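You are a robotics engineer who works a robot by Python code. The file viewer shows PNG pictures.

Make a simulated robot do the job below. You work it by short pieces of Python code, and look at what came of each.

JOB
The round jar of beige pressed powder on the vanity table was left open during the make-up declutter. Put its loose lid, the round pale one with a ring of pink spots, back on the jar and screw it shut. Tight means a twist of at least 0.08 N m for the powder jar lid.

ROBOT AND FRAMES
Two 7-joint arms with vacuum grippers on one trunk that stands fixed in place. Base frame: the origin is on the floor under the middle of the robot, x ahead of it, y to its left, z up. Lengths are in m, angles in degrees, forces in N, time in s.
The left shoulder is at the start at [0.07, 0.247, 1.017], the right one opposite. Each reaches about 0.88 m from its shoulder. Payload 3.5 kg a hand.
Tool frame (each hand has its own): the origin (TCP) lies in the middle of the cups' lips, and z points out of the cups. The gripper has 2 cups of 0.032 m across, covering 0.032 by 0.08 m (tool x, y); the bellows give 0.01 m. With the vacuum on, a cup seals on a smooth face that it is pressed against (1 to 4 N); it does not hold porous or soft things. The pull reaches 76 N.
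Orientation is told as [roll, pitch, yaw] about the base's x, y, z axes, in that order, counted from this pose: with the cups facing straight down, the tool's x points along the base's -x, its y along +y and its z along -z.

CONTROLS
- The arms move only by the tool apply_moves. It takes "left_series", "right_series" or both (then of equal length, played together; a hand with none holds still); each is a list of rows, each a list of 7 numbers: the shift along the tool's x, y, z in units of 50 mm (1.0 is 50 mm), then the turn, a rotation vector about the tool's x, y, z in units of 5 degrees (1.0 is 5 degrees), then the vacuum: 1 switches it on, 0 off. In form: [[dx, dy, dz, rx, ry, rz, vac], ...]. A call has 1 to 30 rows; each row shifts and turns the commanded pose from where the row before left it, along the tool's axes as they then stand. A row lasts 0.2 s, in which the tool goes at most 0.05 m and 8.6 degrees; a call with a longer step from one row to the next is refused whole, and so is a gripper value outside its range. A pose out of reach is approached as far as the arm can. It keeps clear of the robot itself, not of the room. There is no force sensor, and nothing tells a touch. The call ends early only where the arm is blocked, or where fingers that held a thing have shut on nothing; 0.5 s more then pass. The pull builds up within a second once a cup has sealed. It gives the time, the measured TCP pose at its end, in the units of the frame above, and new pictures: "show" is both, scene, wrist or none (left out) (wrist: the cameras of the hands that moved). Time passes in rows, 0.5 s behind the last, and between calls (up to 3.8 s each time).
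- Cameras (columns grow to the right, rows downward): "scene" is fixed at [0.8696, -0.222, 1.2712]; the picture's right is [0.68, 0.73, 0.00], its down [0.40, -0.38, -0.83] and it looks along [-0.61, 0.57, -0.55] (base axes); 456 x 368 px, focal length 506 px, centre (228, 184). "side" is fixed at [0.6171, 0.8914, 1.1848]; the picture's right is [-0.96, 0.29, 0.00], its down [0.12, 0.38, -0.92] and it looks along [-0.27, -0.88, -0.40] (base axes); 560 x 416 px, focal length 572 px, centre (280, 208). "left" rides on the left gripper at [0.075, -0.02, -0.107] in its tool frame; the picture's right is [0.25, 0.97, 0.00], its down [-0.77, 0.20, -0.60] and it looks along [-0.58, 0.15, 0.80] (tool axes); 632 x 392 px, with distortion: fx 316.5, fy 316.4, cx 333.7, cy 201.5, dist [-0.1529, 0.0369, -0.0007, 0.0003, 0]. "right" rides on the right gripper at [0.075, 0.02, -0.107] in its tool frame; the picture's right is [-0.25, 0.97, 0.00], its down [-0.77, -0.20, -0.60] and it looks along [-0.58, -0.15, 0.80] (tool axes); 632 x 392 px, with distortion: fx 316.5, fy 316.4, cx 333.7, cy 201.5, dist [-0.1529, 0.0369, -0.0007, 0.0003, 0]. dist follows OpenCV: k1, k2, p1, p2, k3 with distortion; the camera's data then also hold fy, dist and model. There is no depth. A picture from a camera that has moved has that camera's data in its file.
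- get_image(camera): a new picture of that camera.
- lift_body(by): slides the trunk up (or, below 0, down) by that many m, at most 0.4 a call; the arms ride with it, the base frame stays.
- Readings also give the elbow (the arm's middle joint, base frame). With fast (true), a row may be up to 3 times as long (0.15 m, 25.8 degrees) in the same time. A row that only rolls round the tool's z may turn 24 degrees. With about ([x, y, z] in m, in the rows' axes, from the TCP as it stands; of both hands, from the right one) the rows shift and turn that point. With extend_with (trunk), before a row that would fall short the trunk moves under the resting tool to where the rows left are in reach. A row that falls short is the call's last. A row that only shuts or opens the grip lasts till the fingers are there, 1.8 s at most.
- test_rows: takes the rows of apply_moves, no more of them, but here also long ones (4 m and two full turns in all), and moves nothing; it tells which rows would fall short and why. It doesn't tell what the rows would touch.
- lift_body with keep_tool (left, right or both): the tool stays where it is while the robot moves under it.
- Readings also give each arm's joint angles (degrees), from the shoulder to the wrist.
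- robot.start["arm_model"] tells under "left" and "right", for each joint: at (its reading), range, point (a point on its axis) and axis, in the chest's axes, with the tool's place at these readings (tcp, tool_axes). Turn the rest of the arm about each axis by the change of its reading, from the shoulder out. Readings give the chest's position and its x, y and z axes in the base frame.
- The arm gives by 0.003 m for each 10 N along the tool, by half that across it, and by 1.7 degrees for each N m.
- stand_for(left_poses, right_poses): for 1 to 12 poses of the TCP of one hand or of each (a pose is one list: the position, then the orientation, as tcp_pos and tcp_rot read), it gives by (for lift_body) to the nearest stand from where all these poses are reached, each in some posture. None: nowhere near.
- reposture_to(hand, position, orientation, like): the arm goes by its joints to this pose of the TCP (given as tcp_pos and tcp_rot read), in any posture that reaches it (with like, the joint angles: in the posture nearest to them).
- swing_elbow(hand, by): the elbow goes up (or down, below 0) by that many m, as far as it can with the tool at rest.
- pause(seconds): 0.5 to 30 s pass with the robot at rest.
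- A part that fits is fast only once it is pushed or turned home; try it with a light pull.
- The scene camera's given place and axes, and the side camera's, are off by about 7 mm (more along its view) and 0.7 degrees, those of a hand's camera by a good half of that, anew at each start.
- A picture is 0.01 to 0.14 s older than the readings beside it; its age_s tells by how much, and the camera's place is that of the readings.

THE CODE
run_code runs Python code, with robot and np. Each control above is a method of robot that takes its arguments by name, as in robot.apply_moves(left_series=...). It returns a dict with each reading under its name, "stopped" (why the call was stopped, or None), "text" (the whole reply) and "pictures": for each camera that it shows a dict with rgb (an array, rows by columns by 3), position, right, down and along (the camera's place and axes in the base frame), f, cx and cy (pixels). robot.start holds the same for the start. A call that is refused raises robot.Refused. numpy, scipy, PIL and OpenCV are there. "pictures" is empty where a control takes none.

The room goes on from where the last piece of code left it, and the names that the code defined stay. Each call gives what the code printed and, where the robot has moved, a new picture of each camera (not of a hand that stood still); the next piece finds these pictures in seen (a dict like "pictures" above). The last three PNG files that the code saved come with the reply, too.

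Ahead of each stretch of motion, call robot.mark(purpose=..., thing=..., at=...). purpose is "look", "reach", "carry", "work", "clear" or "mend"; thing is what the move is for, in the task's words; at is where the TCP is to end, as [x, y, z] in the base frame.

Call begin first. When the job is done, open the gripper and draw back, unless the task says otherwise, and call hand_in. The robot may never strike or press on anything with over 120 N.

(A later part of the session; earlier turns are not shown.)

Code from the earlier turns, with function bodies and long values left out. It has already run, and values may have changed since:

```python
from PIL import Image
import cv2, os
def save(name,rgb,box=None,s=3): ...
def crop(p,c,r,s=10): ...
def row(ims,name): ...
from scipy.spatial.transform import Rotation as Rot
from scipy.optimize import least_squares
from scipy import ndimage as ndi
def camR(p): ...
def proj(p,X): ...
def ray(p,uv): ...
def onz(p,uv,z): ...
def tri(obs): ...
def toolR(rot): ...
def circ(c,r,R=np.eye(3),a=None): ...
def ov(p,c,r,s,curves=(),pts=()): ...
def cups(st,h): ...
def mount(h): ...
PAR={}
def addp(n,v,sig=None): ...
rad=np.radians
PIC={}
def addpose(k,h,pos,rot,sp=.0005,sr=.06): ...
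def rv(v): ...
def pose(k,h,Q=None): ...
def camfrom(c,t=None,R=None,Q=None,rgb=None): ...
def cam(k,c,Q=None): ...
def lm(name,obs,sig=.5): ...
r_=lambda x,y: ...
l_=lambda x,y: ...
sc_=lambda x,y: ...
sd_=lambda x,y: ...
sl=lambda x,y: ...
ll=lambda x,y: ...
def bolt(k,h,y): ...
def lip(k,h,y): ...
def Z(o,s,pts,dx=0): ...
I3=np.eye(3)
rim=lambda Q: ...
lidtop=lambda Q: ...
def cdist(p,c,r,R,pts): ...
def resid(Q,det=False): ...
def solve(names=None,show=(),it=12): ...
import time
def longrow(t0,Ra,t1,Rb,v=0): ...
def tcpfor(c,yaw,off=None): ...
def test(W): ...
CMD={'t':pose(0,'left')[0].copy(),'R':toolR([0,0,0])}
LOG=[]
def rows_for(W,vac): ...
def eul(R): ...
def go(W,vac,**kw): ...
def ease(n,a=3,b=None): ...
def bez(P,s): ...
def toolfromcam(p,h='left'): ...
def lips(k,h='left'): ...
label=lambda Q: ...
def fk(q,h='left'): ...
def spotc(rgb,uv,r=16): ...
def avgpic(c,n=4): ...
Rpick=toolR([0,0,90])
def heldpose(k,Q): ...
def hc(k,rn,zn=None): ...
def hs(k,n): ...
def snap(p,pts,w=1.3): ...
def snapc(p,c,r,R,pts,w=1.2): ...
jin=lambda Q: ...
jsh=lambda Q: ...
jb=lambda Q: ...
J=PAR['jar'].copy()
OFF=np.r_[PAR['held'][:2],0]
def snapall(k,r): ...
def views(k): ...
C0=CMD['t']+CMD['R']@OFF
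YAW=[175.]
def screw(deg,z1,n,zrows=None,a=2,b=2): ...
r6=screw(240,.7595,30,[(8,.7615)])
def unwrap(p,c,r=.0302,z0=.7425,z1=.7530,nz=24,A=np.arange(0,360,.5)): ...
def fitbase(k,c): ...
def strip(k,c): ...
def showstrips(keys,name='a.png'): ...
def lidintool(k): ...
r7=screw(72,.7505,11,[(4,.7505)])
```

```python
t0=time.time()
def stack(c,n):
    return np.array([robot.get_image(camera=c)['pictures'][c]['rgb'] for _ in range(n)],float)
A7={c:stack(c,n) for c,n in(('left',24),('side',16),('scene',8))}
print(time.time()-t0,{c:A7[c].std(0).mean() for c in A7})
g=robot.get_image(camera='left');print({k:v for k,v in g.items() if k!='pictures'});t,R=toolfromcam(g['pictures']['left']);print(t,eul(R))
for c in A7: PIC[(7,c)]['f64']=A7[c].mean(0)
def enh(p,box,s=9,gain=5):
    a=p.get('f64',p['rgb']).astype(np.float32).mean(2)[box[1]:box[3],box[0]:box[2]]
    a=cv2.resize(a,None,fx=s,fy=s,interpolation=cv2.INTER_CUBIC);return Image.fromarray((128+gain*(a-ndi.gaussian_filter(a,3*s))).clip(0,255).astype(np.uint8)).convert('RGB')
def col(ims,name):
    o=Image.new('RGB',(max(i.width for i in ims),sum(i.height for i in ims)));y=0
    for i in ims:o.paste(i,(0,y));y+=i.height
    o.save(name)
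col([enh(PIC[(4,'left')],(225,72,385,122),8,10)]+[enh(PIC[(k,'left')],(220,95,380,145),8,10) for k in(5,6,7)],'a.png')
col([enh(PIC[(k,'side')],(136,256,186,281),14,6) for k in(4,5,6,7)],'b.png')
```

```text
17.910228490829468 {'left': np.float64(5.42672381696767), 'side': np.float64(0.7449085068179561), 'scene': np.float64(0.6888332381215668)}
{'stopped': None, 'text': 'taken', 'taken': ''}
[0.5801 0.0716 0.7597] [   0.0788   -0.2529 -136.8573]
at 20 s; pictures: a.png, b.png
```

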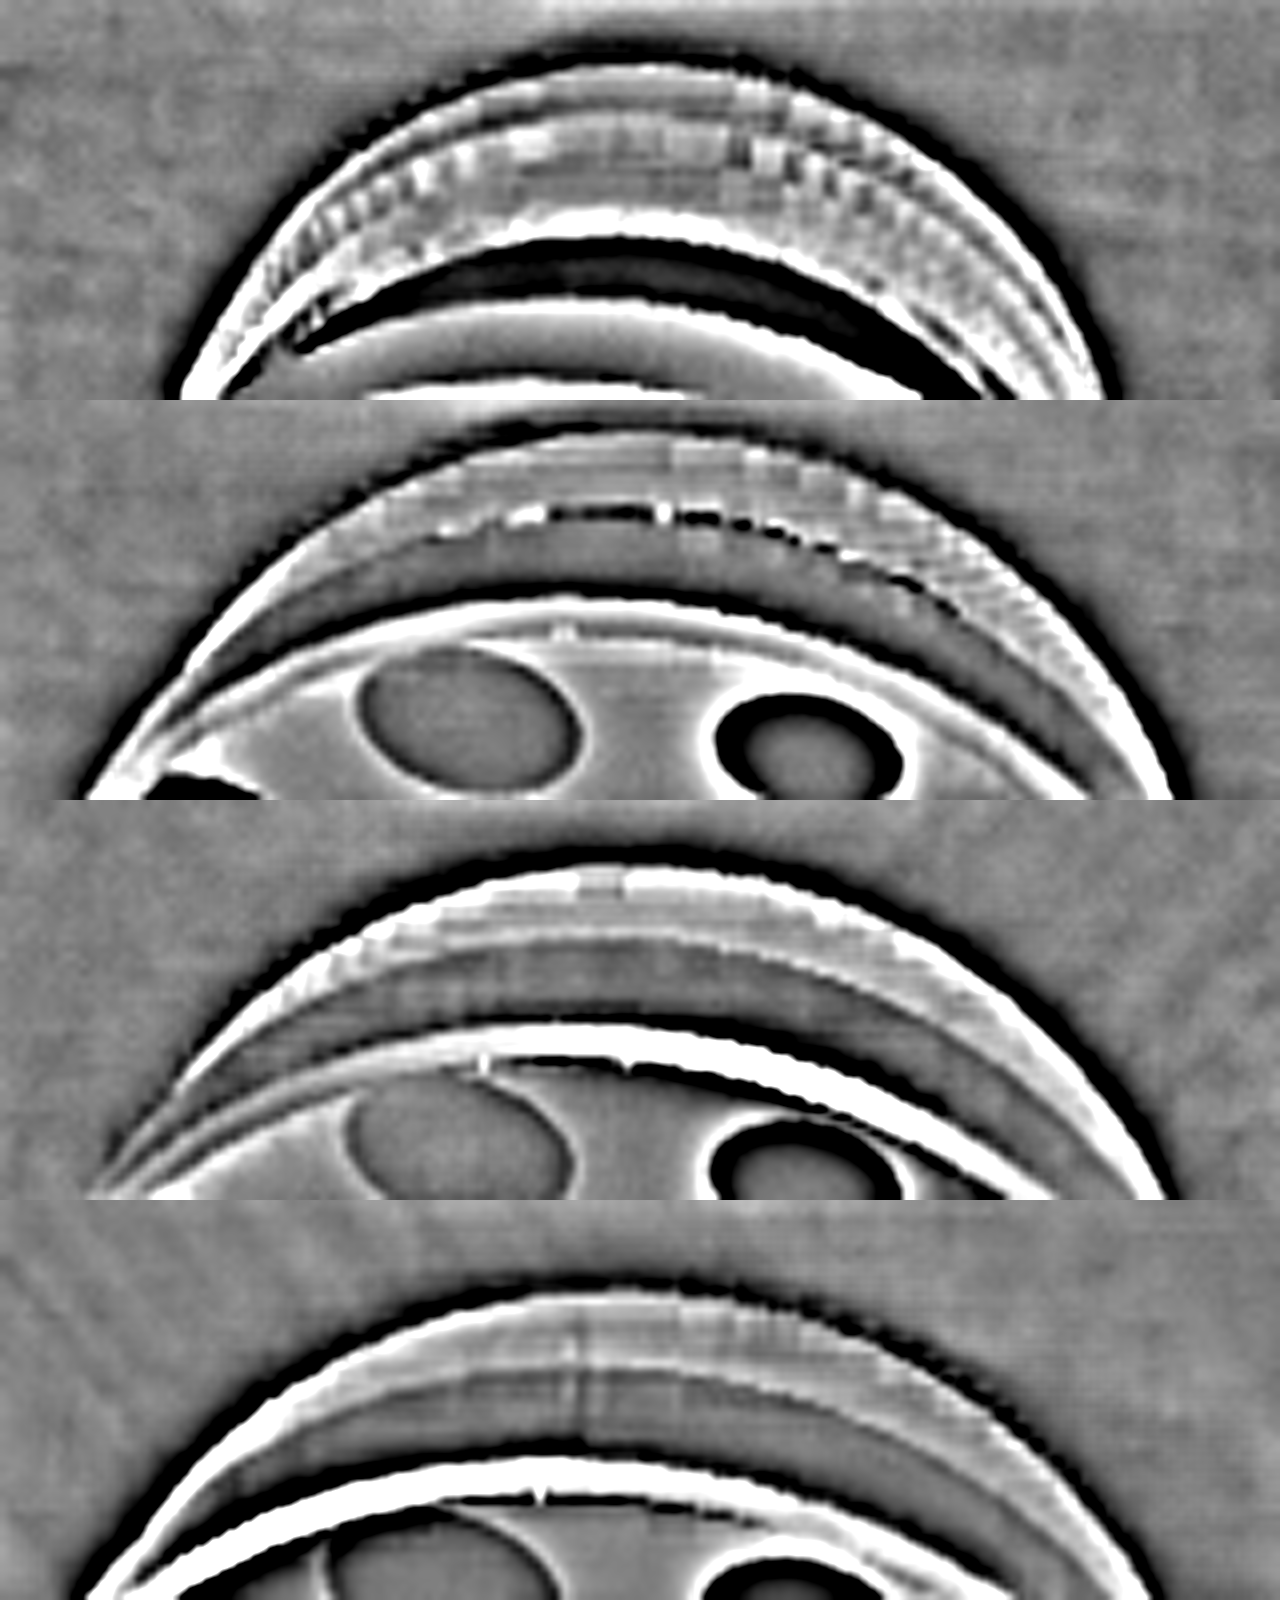

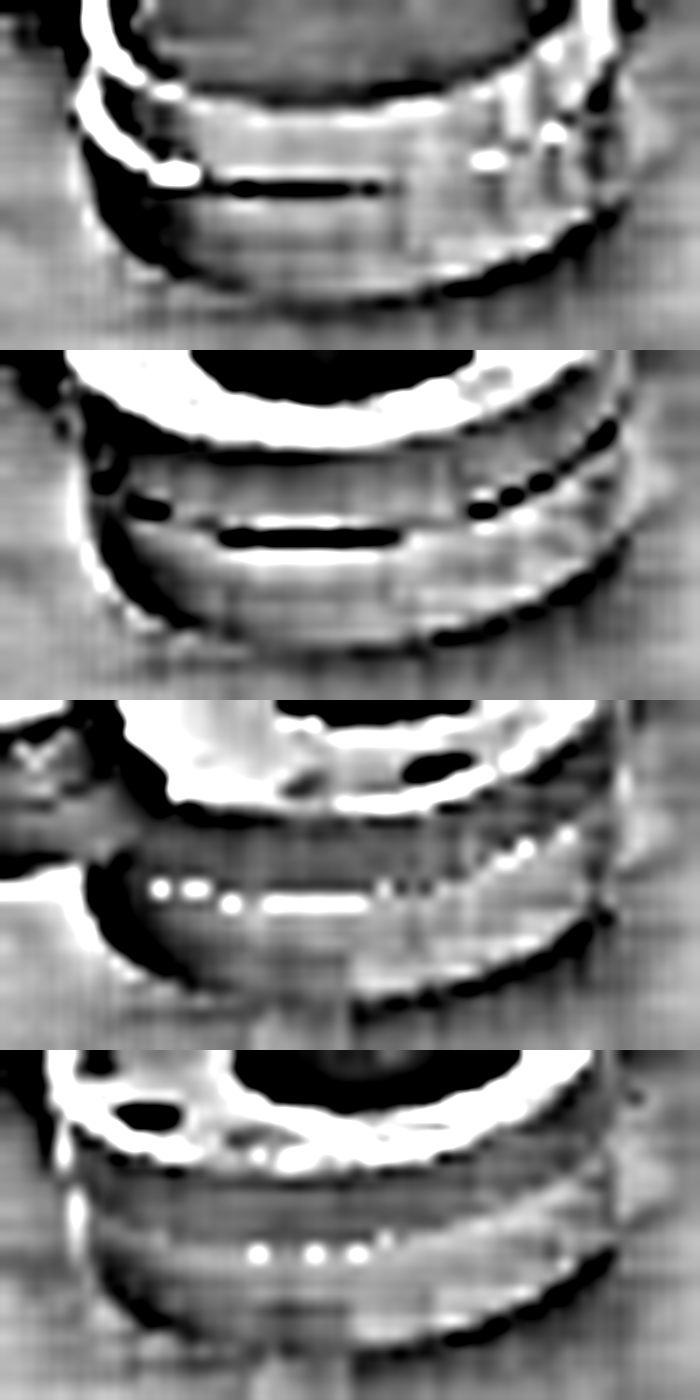

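```python
def edgepts(p,c,r,R,A,w,wt=None):
    U=proj(p,circ(c,r,R,A));T=proj(p,circ(c,r,R,A+.1))-U;T/=np.linalg.norm(T,axis=1)[:,None];N=np.c_[-T[:,1],T[:,0]]
    img=p['rgb'].astype(float);img=img@wt if wt is not None else img.mean(2)
    s=np.arange(-w-.5,w+.51,.05);out=[]
    for q,t,n in zip(U,T,N):
        G=q+s[:,None,None]*n+np.linspace(-2.5,2.5,11)[None,:,None]*t-.5
        pr=ndi.map_coordinates(img,[G[...,1],G[...,0]],order=1).mean(1);g=np.abs(pr[20:]-pr[:-20]);g=np.clip(g-.5*g.max(),0,None)
        out.append(q+n*(g@s[10:-10])/g.sum())
    return np.array(out)
def lidgap(k,dz):
    p=camfrom('left',np.zeros(3),np.eye(3),rgb=PIC[(k,'left')].get('f64',PIC[(k,'left')]['rgb']))
    h=PAR['held'];c=h[:3]-[0,0,dz];R=rv(h[3:]);rl=PAR['rlo'][0]
    sp=[R@Rpick.T@(PAR[n]-PAR['lid']) for n in('spot0','spot1')]
    uv=[spotc(p['rgb'],proj(p,c+s)[0],rr) for s,rr in zip(sp,(16,12))]
    z=least_squares(lambda z:np.concatenate([proj(p,c+s-[0,0,z[0]])[0]-u for s,u in zip(sp,uv)]),[0],x_scale=.001);c=c-[0,0,z.x[0]]
    A=np.linspace(-25,25,41);res=[]
    for r,d,wt in((rl,0,None),(rl,.0104,np.array([0,1,0.])),(PAR['rb'][0],.0235,None)):
        for w in(2.5,1.5):
            pts=edgepts(p,c+R[:,2]*d,r,R,A,w,wt)
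            d=least_squares(lambda x:cdist(p,c+R[:,2]*x[0],r,R,pts),[d],x_scale=.001,loss='soft_l1',f_scale=.3).x[0]
        res.append(d*1000)
    print(k,'bellows',round((dz+z.x[0])*1000,2),'spot res',z.fun,'edges',np.array(res),'jar side',round(res[2]-res[1],2),'total',round(res[2]-res[0],2))
for k,dz in((5,0),(6,.003),(7,.0065)):lidgap(k,dz)
W=[(CMD['t'],CMD['R'])]+[tcpfor([C0[0],C0[1],.7505],YAW[0]-a) for a in range(4,81,4)]
print(test(W))
save('a.png',PIC[(7,'left')]['rgb'],(330,130,632,340),5)
```

```text
5 bellows 0.03 spot res [-0.0231  0.0067 -0.2893  0.017 ] edges [ 0.4429 11.0391 25.3667] jar side 14.33 total 24.92
6 bellows 2.91 spot res [-0.0516  0.0572 -0.2967 -0.0311] edges [ 0.4202 10.2595 23.4993] jar side 13.24 total 23.08
7 bellows 6.31 spot res [ 0.2007 -0.0453 -0.0042  0.0589] edges [ 0.3188 10.1712 22.9897] jar side 12.82 total 22.67
left hand would fall short: row 16, 17, 18, 19, 20 (row 16: the arm would meet the robot's body; short by 0.002 m and 4.0 degrees; another posture of the arm reaches the last pose; with extend_with the robot looks for a place from which the rows are in reach)
at 20 s; pictures: scene, side, a.png
```

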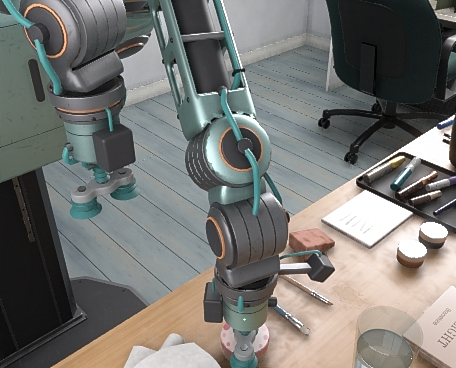

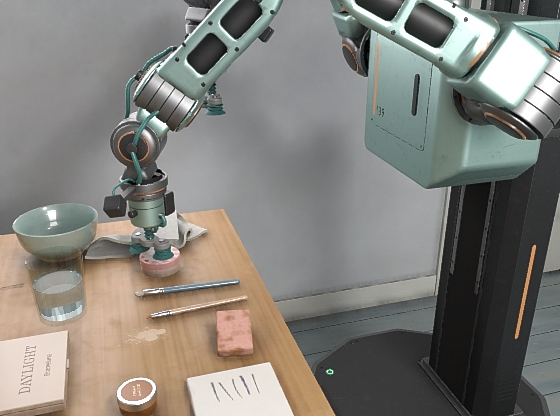

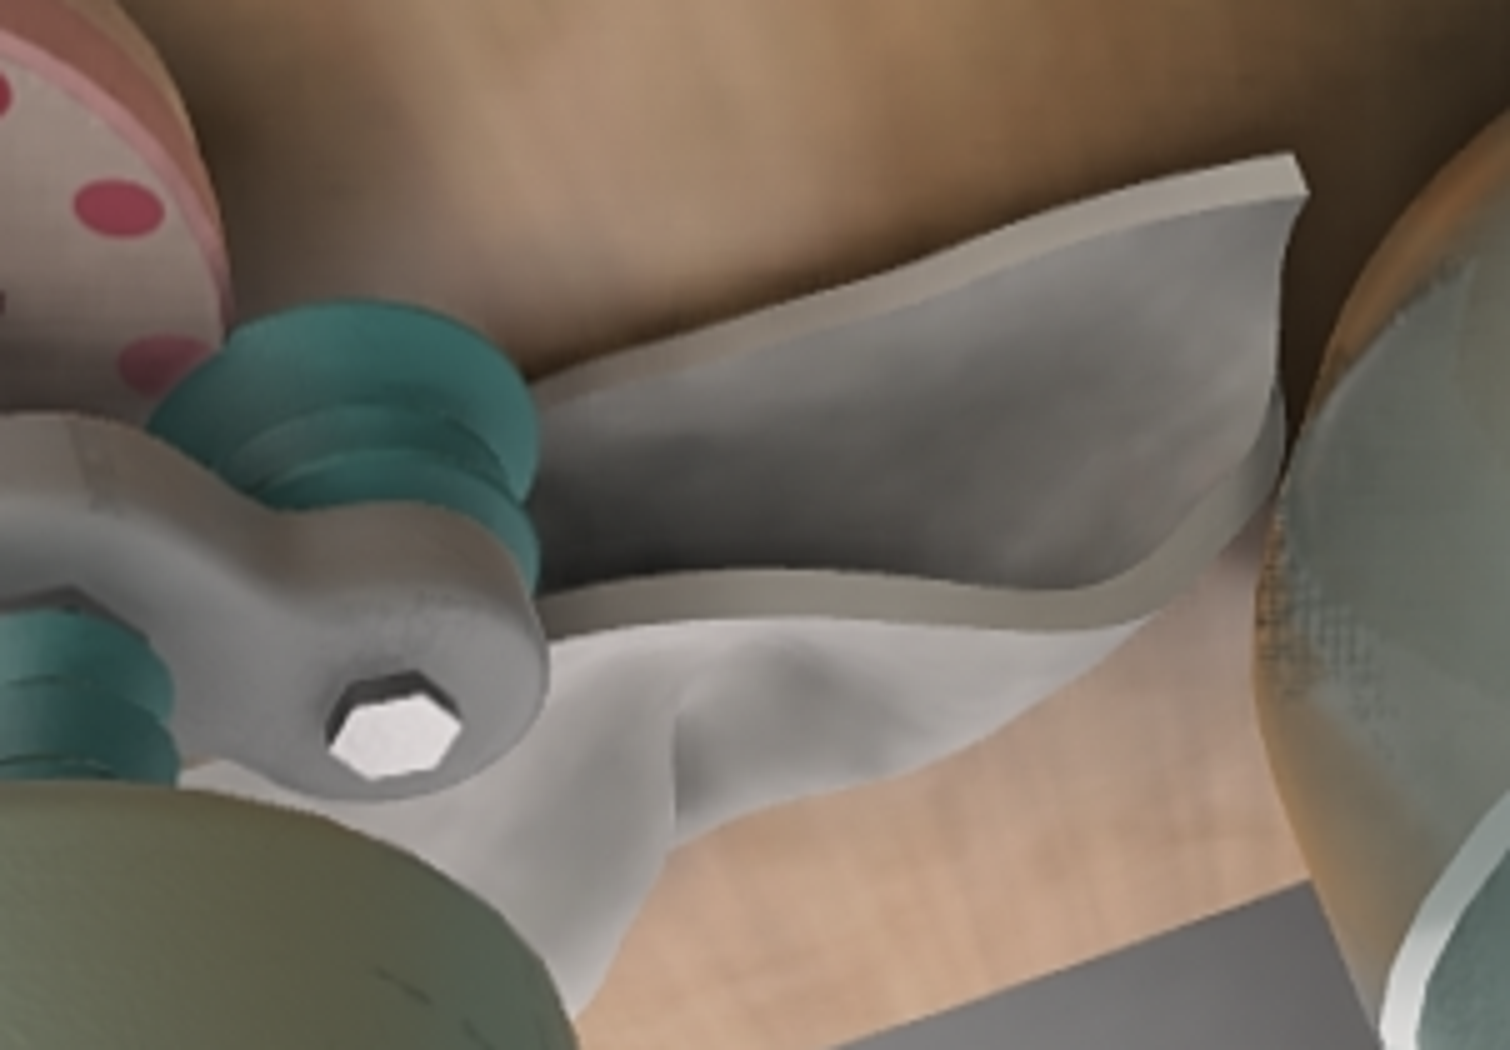

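```python
e7=Z((330,130),5,[(555,640),(620,625),(700,618),(800,617),(900,622),(1000,630)])
e5=np.array([(431,203),(437,180),(447,158),(458,135),(470,114),(485,95),(505,72),(530,47)],float)
e5=np.c_[np.interp(np.linspace(0,7,300),range(8),e5[:,0]),np.interp(np.linspace(0,7,300),range(8),e5[:,1])]
c7,c5=cam(7,'left'),cam(5,'left');XX=[]
for q in e7:
    best=min((tri([(c7,q),(c5,u)]) for u in e5),key=lambda a:np.abs(a[1]).sum());X=best[0];XX+=[X,X];d=X-J;print(X,round(np.hypot(*d[:2]),4),round(np.degrees(np.arctan2(d[1],d[0]))))
ov(c5,(460,190),120,5,[np.array(XX),circ([J[0],J[1],.765],.0572)],e5[::30]).save('a.png')
row([crop(PIC[(k,'side')],(150,235),65,6) for k in(0,7)],'b.png')
```

```text
[0.6049 0.0308 0.7691] 0.0657 -54
[0.6104 0.0304 0.7699] 0.0693 -51
[0.6166 0.0294 0.7717] 0.074 -47
[0.6238 0.0284 0.7746] 0.0799 -44
[0.6305 0.0275 0.778 ] 0.0854 -41
[0.6364 0.0276 0.7824] 0.0898 -39
at 20 s; pictures: a.png, b.png
```

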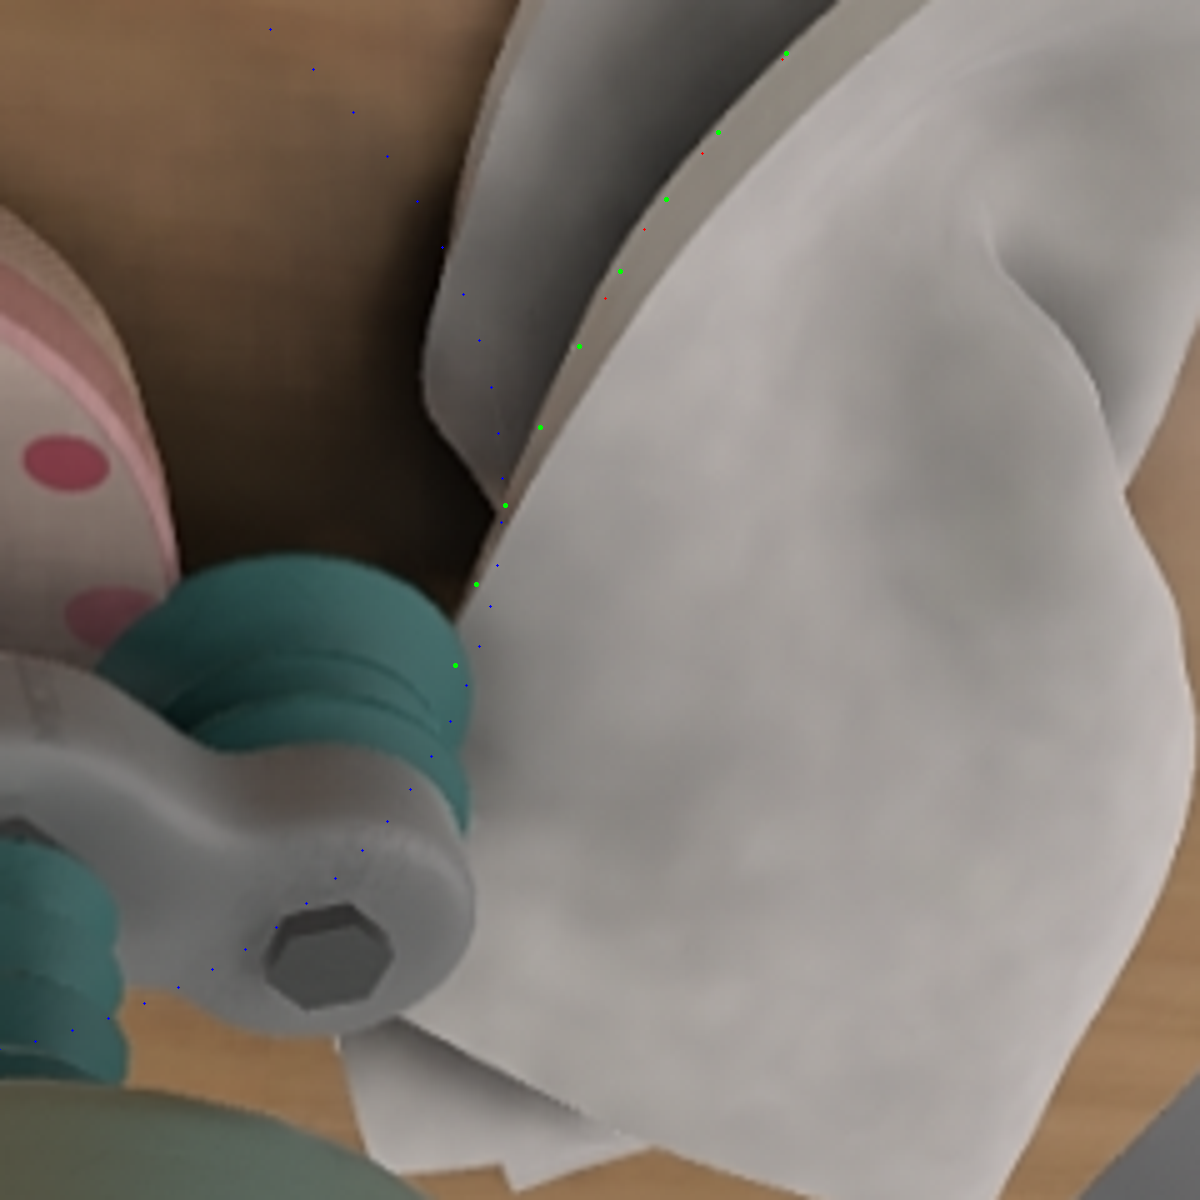

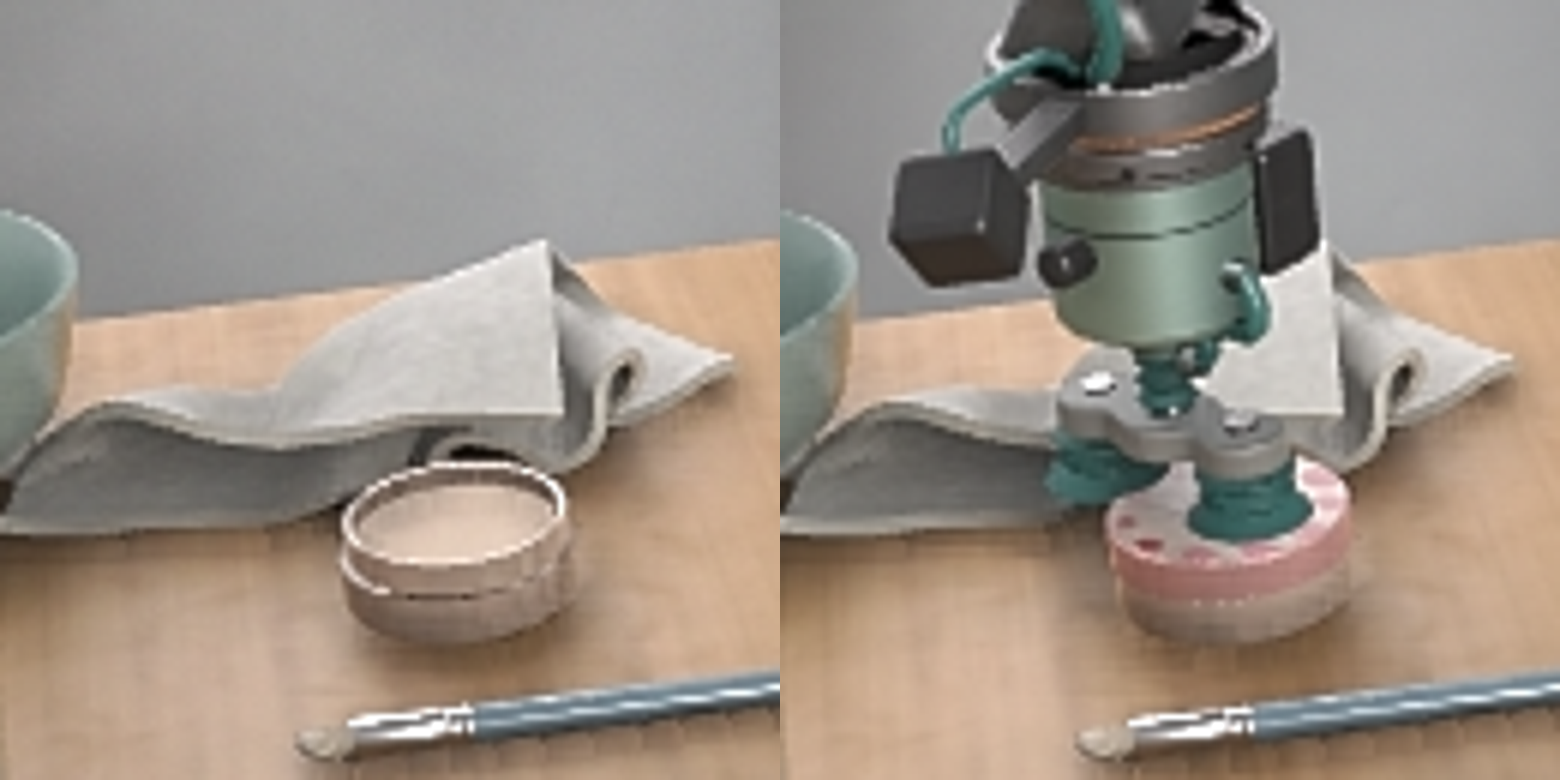

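```python
n=8;deg=54;s=ease(n,2,2)
W=[tcpfor([C0[0],C0[1]+.004*min(1,deg*s[i]/28),.750],YAW[0]-deg*s[i]) for i in range(n)]
rw=np.array(rows_for(W,1));print(rw[:,5]*5);assert np.abs(rw[:,5]).max()*5<8.58
tt=robot.test_rows(left_series=rw.tolist())['text'];print(tt);assert 'every row' in tt
robot.mark(purpose='work',thing='powder jar lid',at=[float(x) for x in W[-1][0]])
r8=go(W,1,show='wrist');YAW[0]-=deg;C0[1]+=.004
t,R=toolfromcam(r8['pictures']['left']);print('at end',(t-CMD['t'])*1000,eul(R))
snapall(8,r8);PIC[(8,'left')]['f64']=stack('left',16).mean(0);views(8)
lidgap(8,.0065)
```

```text
[2.9531 7.1719 8.4375 8.4375 8.4375 8.4375 7.1719 2.9531]
every row is in reach
time: 22.2
left_tcp_pos: [0.5653, 0.0702, 0.7548]
left_tcp_rot: [-0.3, 0.0, 169.5]
left_joint angles: [127.6, -19.6, 6.0, 90.1, -8.3, -34.9, -166.4]
left_elbow: [0.354, 0.1232, 1.1974]
right_tcp_pos: [0.4576, -0.0174, 0.9609]
right_tcp_rot: [0.1, 0.1, 0.0]
right_joint angles: [154.5, -4.7, 39.3, 104.4, 20.0, -51.0, 22.1]
right_elbow: [0.2431, -0.1976, 1.3298]
left joints allow a turn about the tool's z of: [0.0, -360.0]
trunk travel left (down, up): [-0.513, 0.327]
chest position: [-0.0008, -0.0008, 1.0184]
chest axes: [[1.0, -0.0001, 0.0009], [0.0001, 1.0, 0.0004], [-0.0009, -0.0004, 1.0]]
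stopped None cmd [0.5643 0.0712 0.75  ] [  0.   0. 169.] err mm [ 1.0123 -0.9659  4.8   ]
at end [ 1.6399 -1.7338  7.2033] [ -0.1509   0.0339 169.5268]
from cam [ 1.6399 -1.7338  7.2033] [ -0.1509   0.0339 169.5268]
lid-jar [ 1.404   2.4436 -6.9216] spots [None, None]
8 bellows 8.42 spot res [ 0.2102 -0.0234  0.115   0.0293] edges [ 0.3886 10.1675 22.9057] jar side 12.74 total 22.52
at 22 s; pictures: scene, left, side, a.png, b.png, c.png
```

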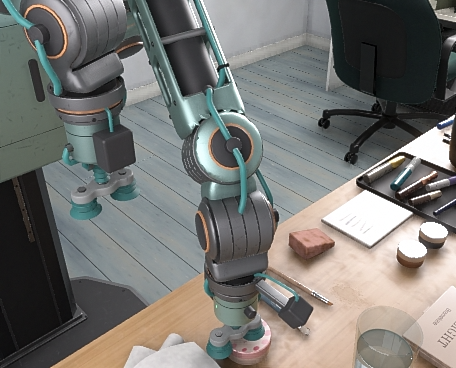

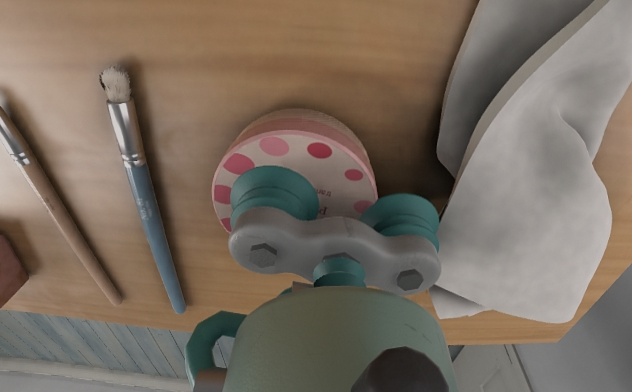

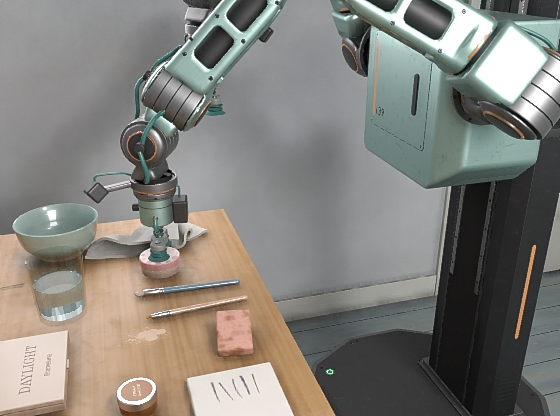

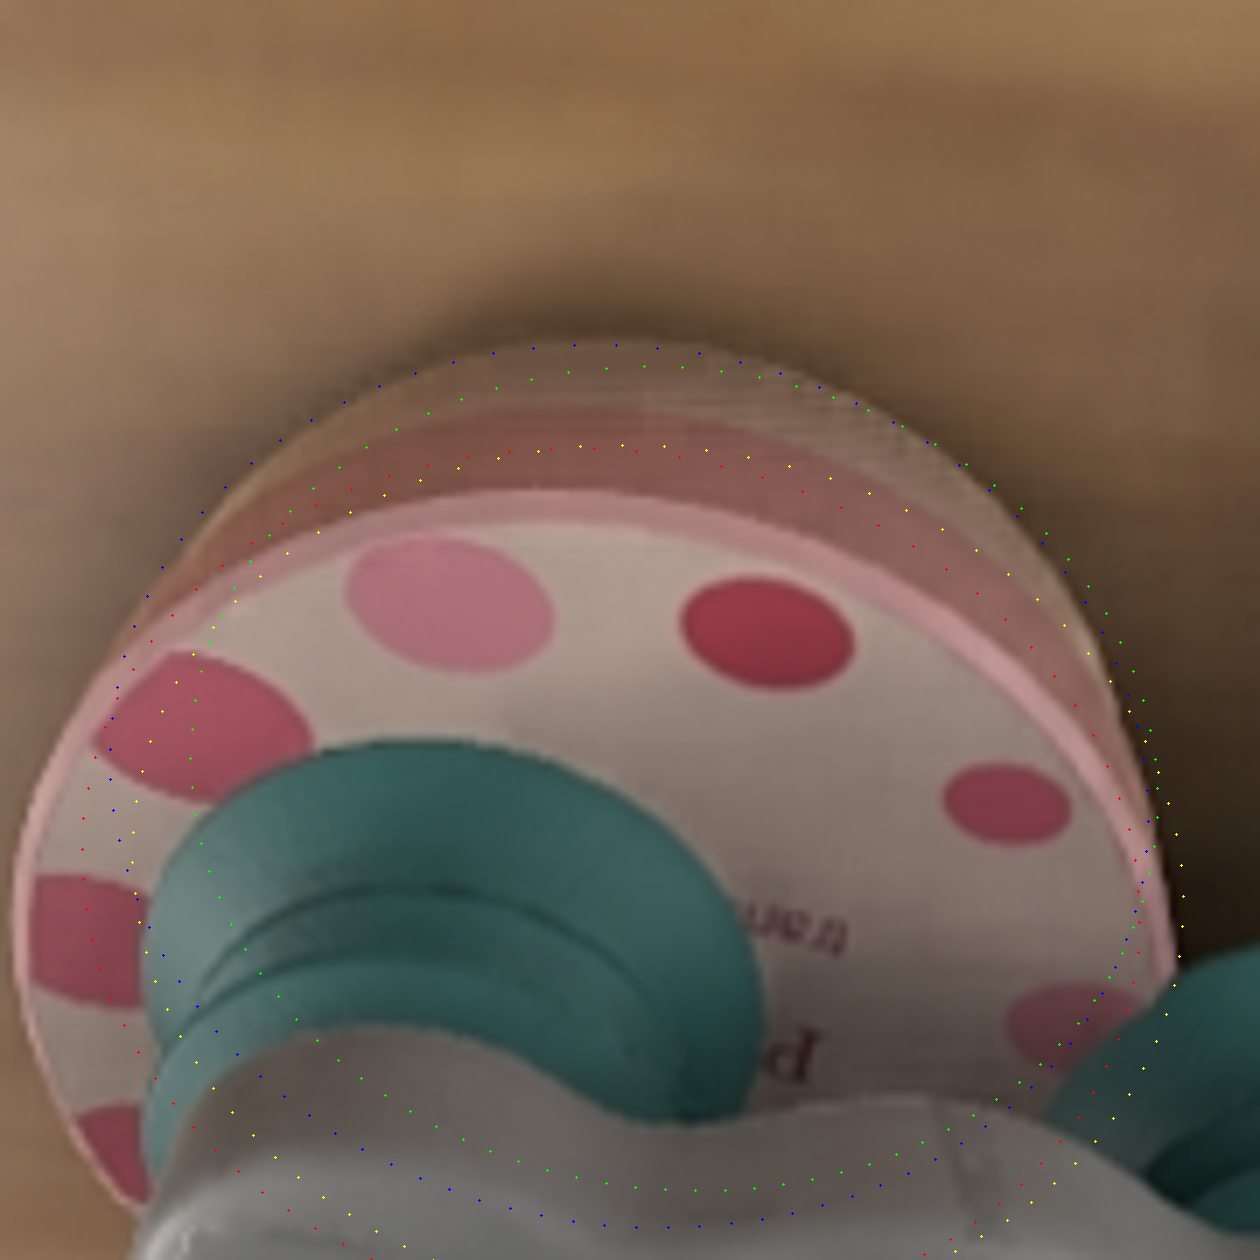

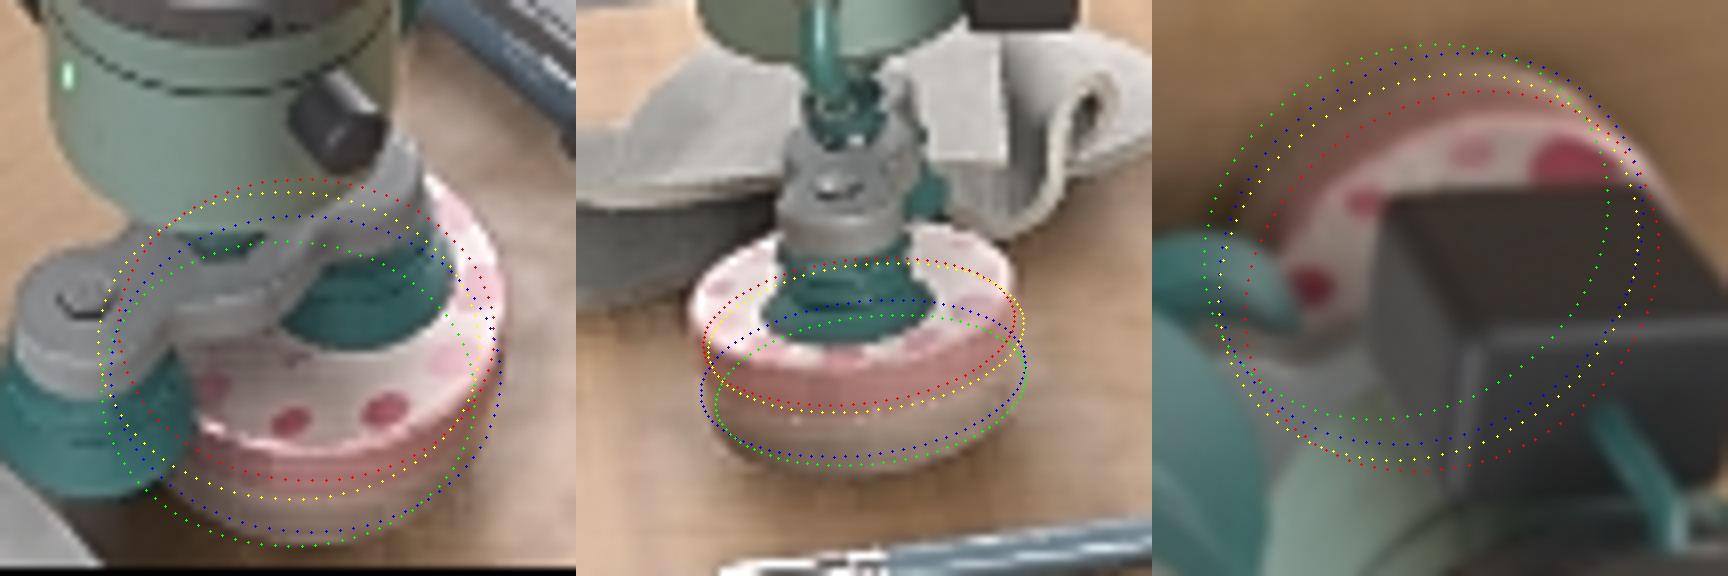

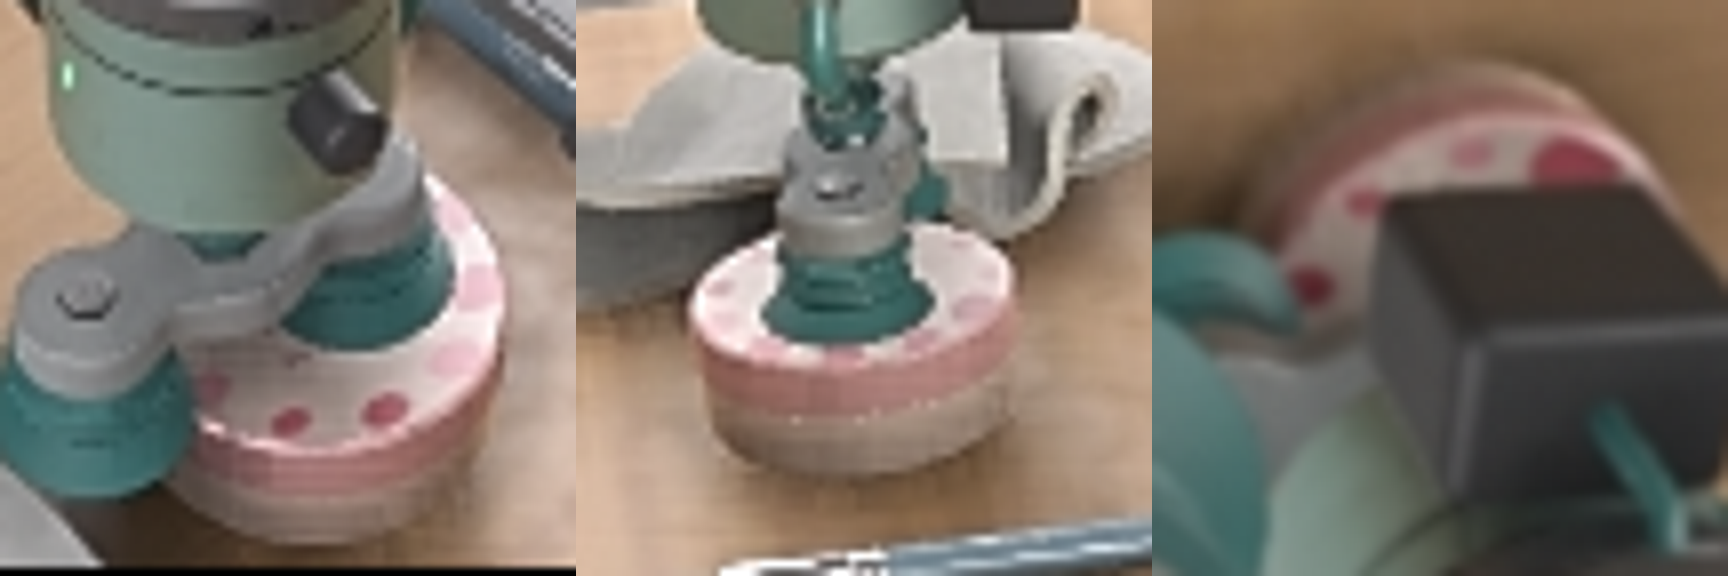

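```python
def jac(q):
    t,R,_=fk(q);Jm=np.zeros((6,7))
    for i in range(7):
        d=np.array(q,float);d[i]+=.01;t2,R2,_=fk(d);Jm[:3,i]=(t2-t)/rad(.01);Jm[3:,i]=Rot.from_matrix(R2@R.T).as_rotvec()/rad(.01)
    return Jm
for K in([1200,1200,900,900,50,50,35],[1500,1500,400,400,100,35,35]):
  Cq=np.diag(1/np.array(K,float));print(K)
  for k,(cm,r) in enumerate(LOG,1):
    t,R=toolfromcam(PIC[(k,'left')]);t=(t+np.array(r['left_tcp_pos']))/2
    w=(Rot.from_matrix(R@cm['R'].T).as_rotvec()+Rot.from_matrix(toolR(r['left_tcp_rot'])@cm['R'].T).as_rotvec())/2
    ca=np.array(r['chest axes']).T;wc=np.array([ca[2,1],ca[0,2],ca[1,0]]);pc=np.array(r['chest position'])
    dx=np.r_[t-cm['t']-(pc-[.0001,0,1.0177])-np.cross(wc-[0,.0001,0],t-pc),w-wc]
    Jm=jac(r['left_joint angles']);F=np.linalg.solve(Jm@Cq@Jm.T,dx)
    print(k,np.round(dx[:3]*1000,1),np.round(np.degrees(dx[3:]),2),'dq',np.round(np.degrees(Cq@Jm.T@F),2),'F',np.round(F,2))
for k in(4,5,6,7,8):print(k,[np.round((fitbase(k,c)-J)[:2]*1000,2) for c in('side','scene')])
col([enh(PIC[(k,'side')],(136,256,186,281),14,6) for k in(5,6,7,8)],'b.png')
```

```text
[1200, 1200, 900, 900, 50, 50, 35]
1 [-0.5 -0.  -0.1] [ 0.05  0.19 -0.08] dq [-0.02 -0.03  0.03 -0.02  0.09 -0.17 -0.07] F [ 1.79 -1.1  -0.77  0.42  0.53 -0.05]
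2 [0.2 0.9 1. ] [ 0.17 -0.37 -0.11] dq [ 0.17 -0.04 -0.11  0.24  0.07  0.42 -0.28] F [-20.28  -7.51  10.85   1.97  -4.12  -0.17]
3 [-0.4 -0.4  0.4] [ 0.09  0.05 -0.06] dq [ 0.08 -0.12  0.02  0.13  0.09 -0.01 -0.06] F [-10.32  -9.16   5.07   2.48  -1.83  -0.04]
4 [-0.8  0.8  0.8] [ 0.16  0.23 -0.01] dq [ 0.08  0.01  0.03  0.01  0.24 -0.3  -0.14] F [-2.56  1.09  4.02 -0.02 -0.22 -0.08]
5 [ 0.2 -0.7  0.5] [ 0.17  0.19 -0.16] dq [-0.04 -0.26  0.02 -0.38  0.26 -0.39 -0.3 ] F [ 36.17 -22.68  -4.68   6.97   7.51  -0.17]
6 [1.2 0.9 2.2] [-0.54  0.49  0.28] dq [-0.02  0.41 -0.26 -0.44 -0.82 -0.79  0.31] F [37.32  7.11 -2.79 -3.84  8.61  0.14]
7 [ 2.3 -0.9  5.4] [-0.2   0.24  0.17] dq [ 0.31  0.13 -0.01 -0.6  -0.35 -1.08  0.25] F [31.29 -8.27 10.42  1.25  7.03  0.14]
8 [ 2.  -0.6  4.7] [ 0.2  -0.01  0.52] dq [ 0.38 -0.02  0.07 -0.41  0.05 -0.81  0.59] F [ 11.56 -10.42  15.25   2.5    2.75   0.37]
[1500, 1500, 400, 400, 100, 35, 35]
1 [-0.5 -0.  -0.1] [ 0.05  0.19 -0.08] dq [-0.02 -0.02  0.04 -0.02  0.11 -0.18 -0.08] F [ 0.87 -1.14 -0.64  0.55  0.33 -0.05]
2 [0.2 0.9 1. ] [ 0.17 -0.37 -0.11] dq [ 0.15 -0.07 -0.15  0.23  0.02  0.43 -0.26] F [-12.36  -6.83  10.51   1.83  -2.51  -0.15]
3 [-0.4 -0.4  0.4] [ 0.09  0.05 -0.06] dq [ 0.08 -0.11  0.03  0.13  0.11 -0.01 -0.06] F [-7.14 -8.41  6.15  2.45 -1.21 -0.04]
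4 [-0.8  0.8  0.8] [ 0.16  0.23 -0.01] dq [ 0.08  0.01  0.03  0.01  0.25 -0.3  -0.14] F [-2.66  1.56  4.62  0.11 -0.31 -0.09]
5 [ 0.2 -0.7  0.5] [ 0.17  0.19 -0.16] dq [-0.06 -0.24  0.06 -0.39  0.32 -0.37 -0.33] F [ 22.63 -19.48  -4.83   6.34   4.82  -0.2 ]
6 [1.2 0.9 2.2] [-0.54  0.49  0.28] dq [-0.01  0.34 -0.38 -0.44 -1.   -0.78  0.42] F [18.75 10.99  0.2  -5.73  5.24  0.25]
7 [ 2.3 -0.9  5.4] [-0.2   0.24  0.17] dq [ 0.31  0.14 -0.   -0.6  -0.33 -1.08  0.24] F [ 4.49  1.52 16.92 -1.15  1.8   0.15]
8 [ 2.  -0.6  4.7] [ 0.2  -0.01  0.52] dq [ 0.37 -0.    0.1  -0.4   0.09 -0.82  0.57] F [-7.15 -3.42 21.28  1.32 -1.11  0.35]
4 [array([-0.24,  0.12]), array([1.54, 0.1 ])]
5 [array([ 0.03, -0.28]), array([ 1.05, -0.7 ])]
6 [array([0.53, 0.34]), array([1.12, 0.31])]
7 [array([1.69, 0.42]), array([ 2.88, -0.95])]
8 [array([1.52, 2.99]), array([2.08, 2.83])]
at 22 s; pictures: b.png
```

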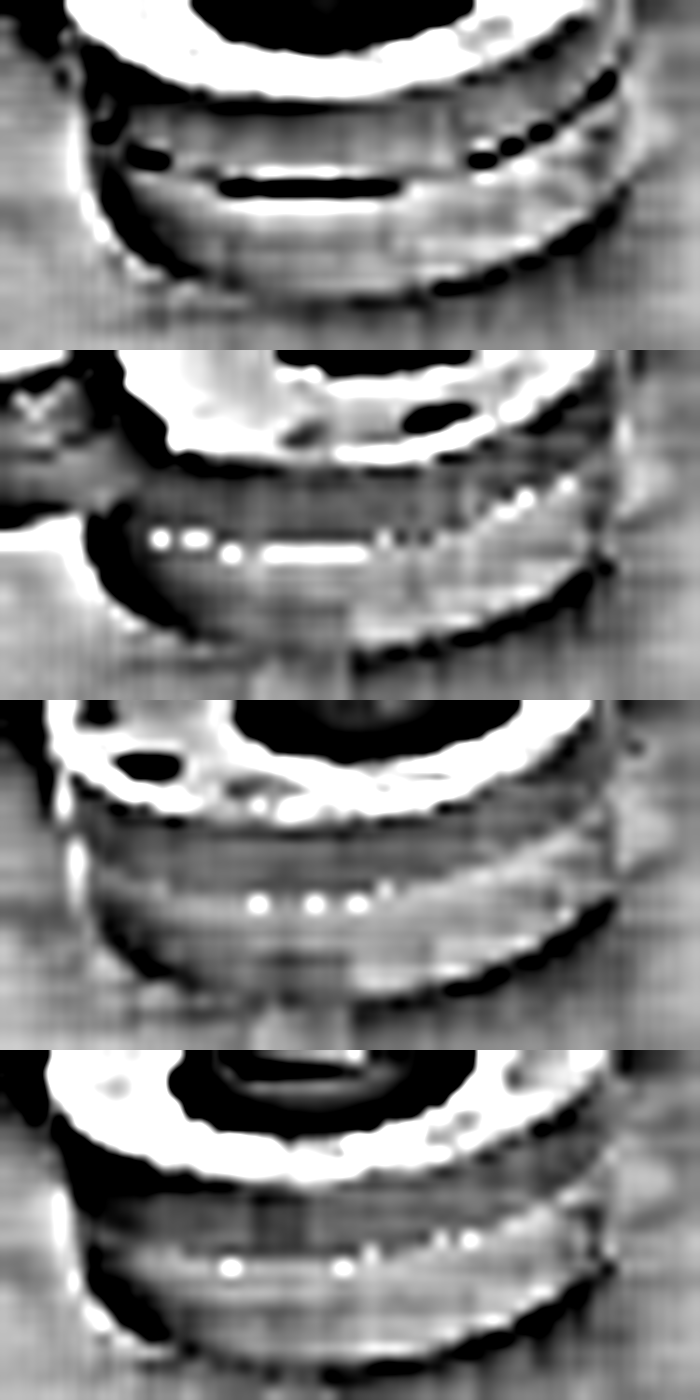

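```python
ts=CMD['t'].copy()
W=[(np.r_[ts[:2],z],CMD['R']) for z in(.753,.758,.763,.7665,.768)]
robot.mark(purpose='work',thing='powder jar lid',at=[float(x) for x in W[-1][0]])
r9=go(W,1,show='wrist')
snapall(9,r9);PIC[(9,'left')]['f64']=stack('left',16).mean(0);views(9)
for dz in(0,.003,.006):
    try: lidgap(9,dz);break
    except Exception as e: print(dz,'no spot')
col([enh(PIC[(k,'side')],(136,250,186,281),14,6) for k in(8,9)],'b.png')
```

```text
time: 23.7
left_tcp_pos: [0.5641, 0.0707, 0.767]
left_tcp_rot: [-0.1, -0.2, 169.3]
left_joint angles: [129.3, -17.3, 9.6, 91.2, -4.0, -36.2, -169.0]
left_elbow: [0.35, 0.1339, 1.2092]
right_tcp_pos: [0.4591, -0.016, 0.9617]
right_tcp_rot: [0.1, 0.1, 0.0]
right_joint angles: [154.7, -4.6, 39.4, 104.3, 20.1, -51.3, 22.0]
right_elbow: [0.2406, -0.2003, 1.3258]
left joints allow a turn about the tool's z of: [0.0, -360.0]
trunk travel left (down, up): [-0.513, 0.327]
chest position: [0.0005, 0.0008, 1.0162]
chest axes: [[1.0, 0.0, -0.0001], [0.0, 1.0, 0.0001], [0.0001, -0.0001, 1.0]]
stopped None cmd [0.5643 0.0712 0.768 ] [  0.   0. 169.] err mm [-0.1877 -0.4659 -1.    ]
from cam [-0.5179 -0.4114 -0.5596] [ -0.0839  -0.1293 169.1651]
lid-jar [-0.1914  3.3441  4.2601] spots [None, None]
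0 no spot
0.003 no spot
9 bellows 8.16 spot res [ 0.1411 -0.0234 -0.0001  0.0334] edges [ 0.3815 10.2258 23.0515] jar side 12.83 total 22.67
at 24 s; pictures: scene, left, side, a.png, c.png, b.png
```

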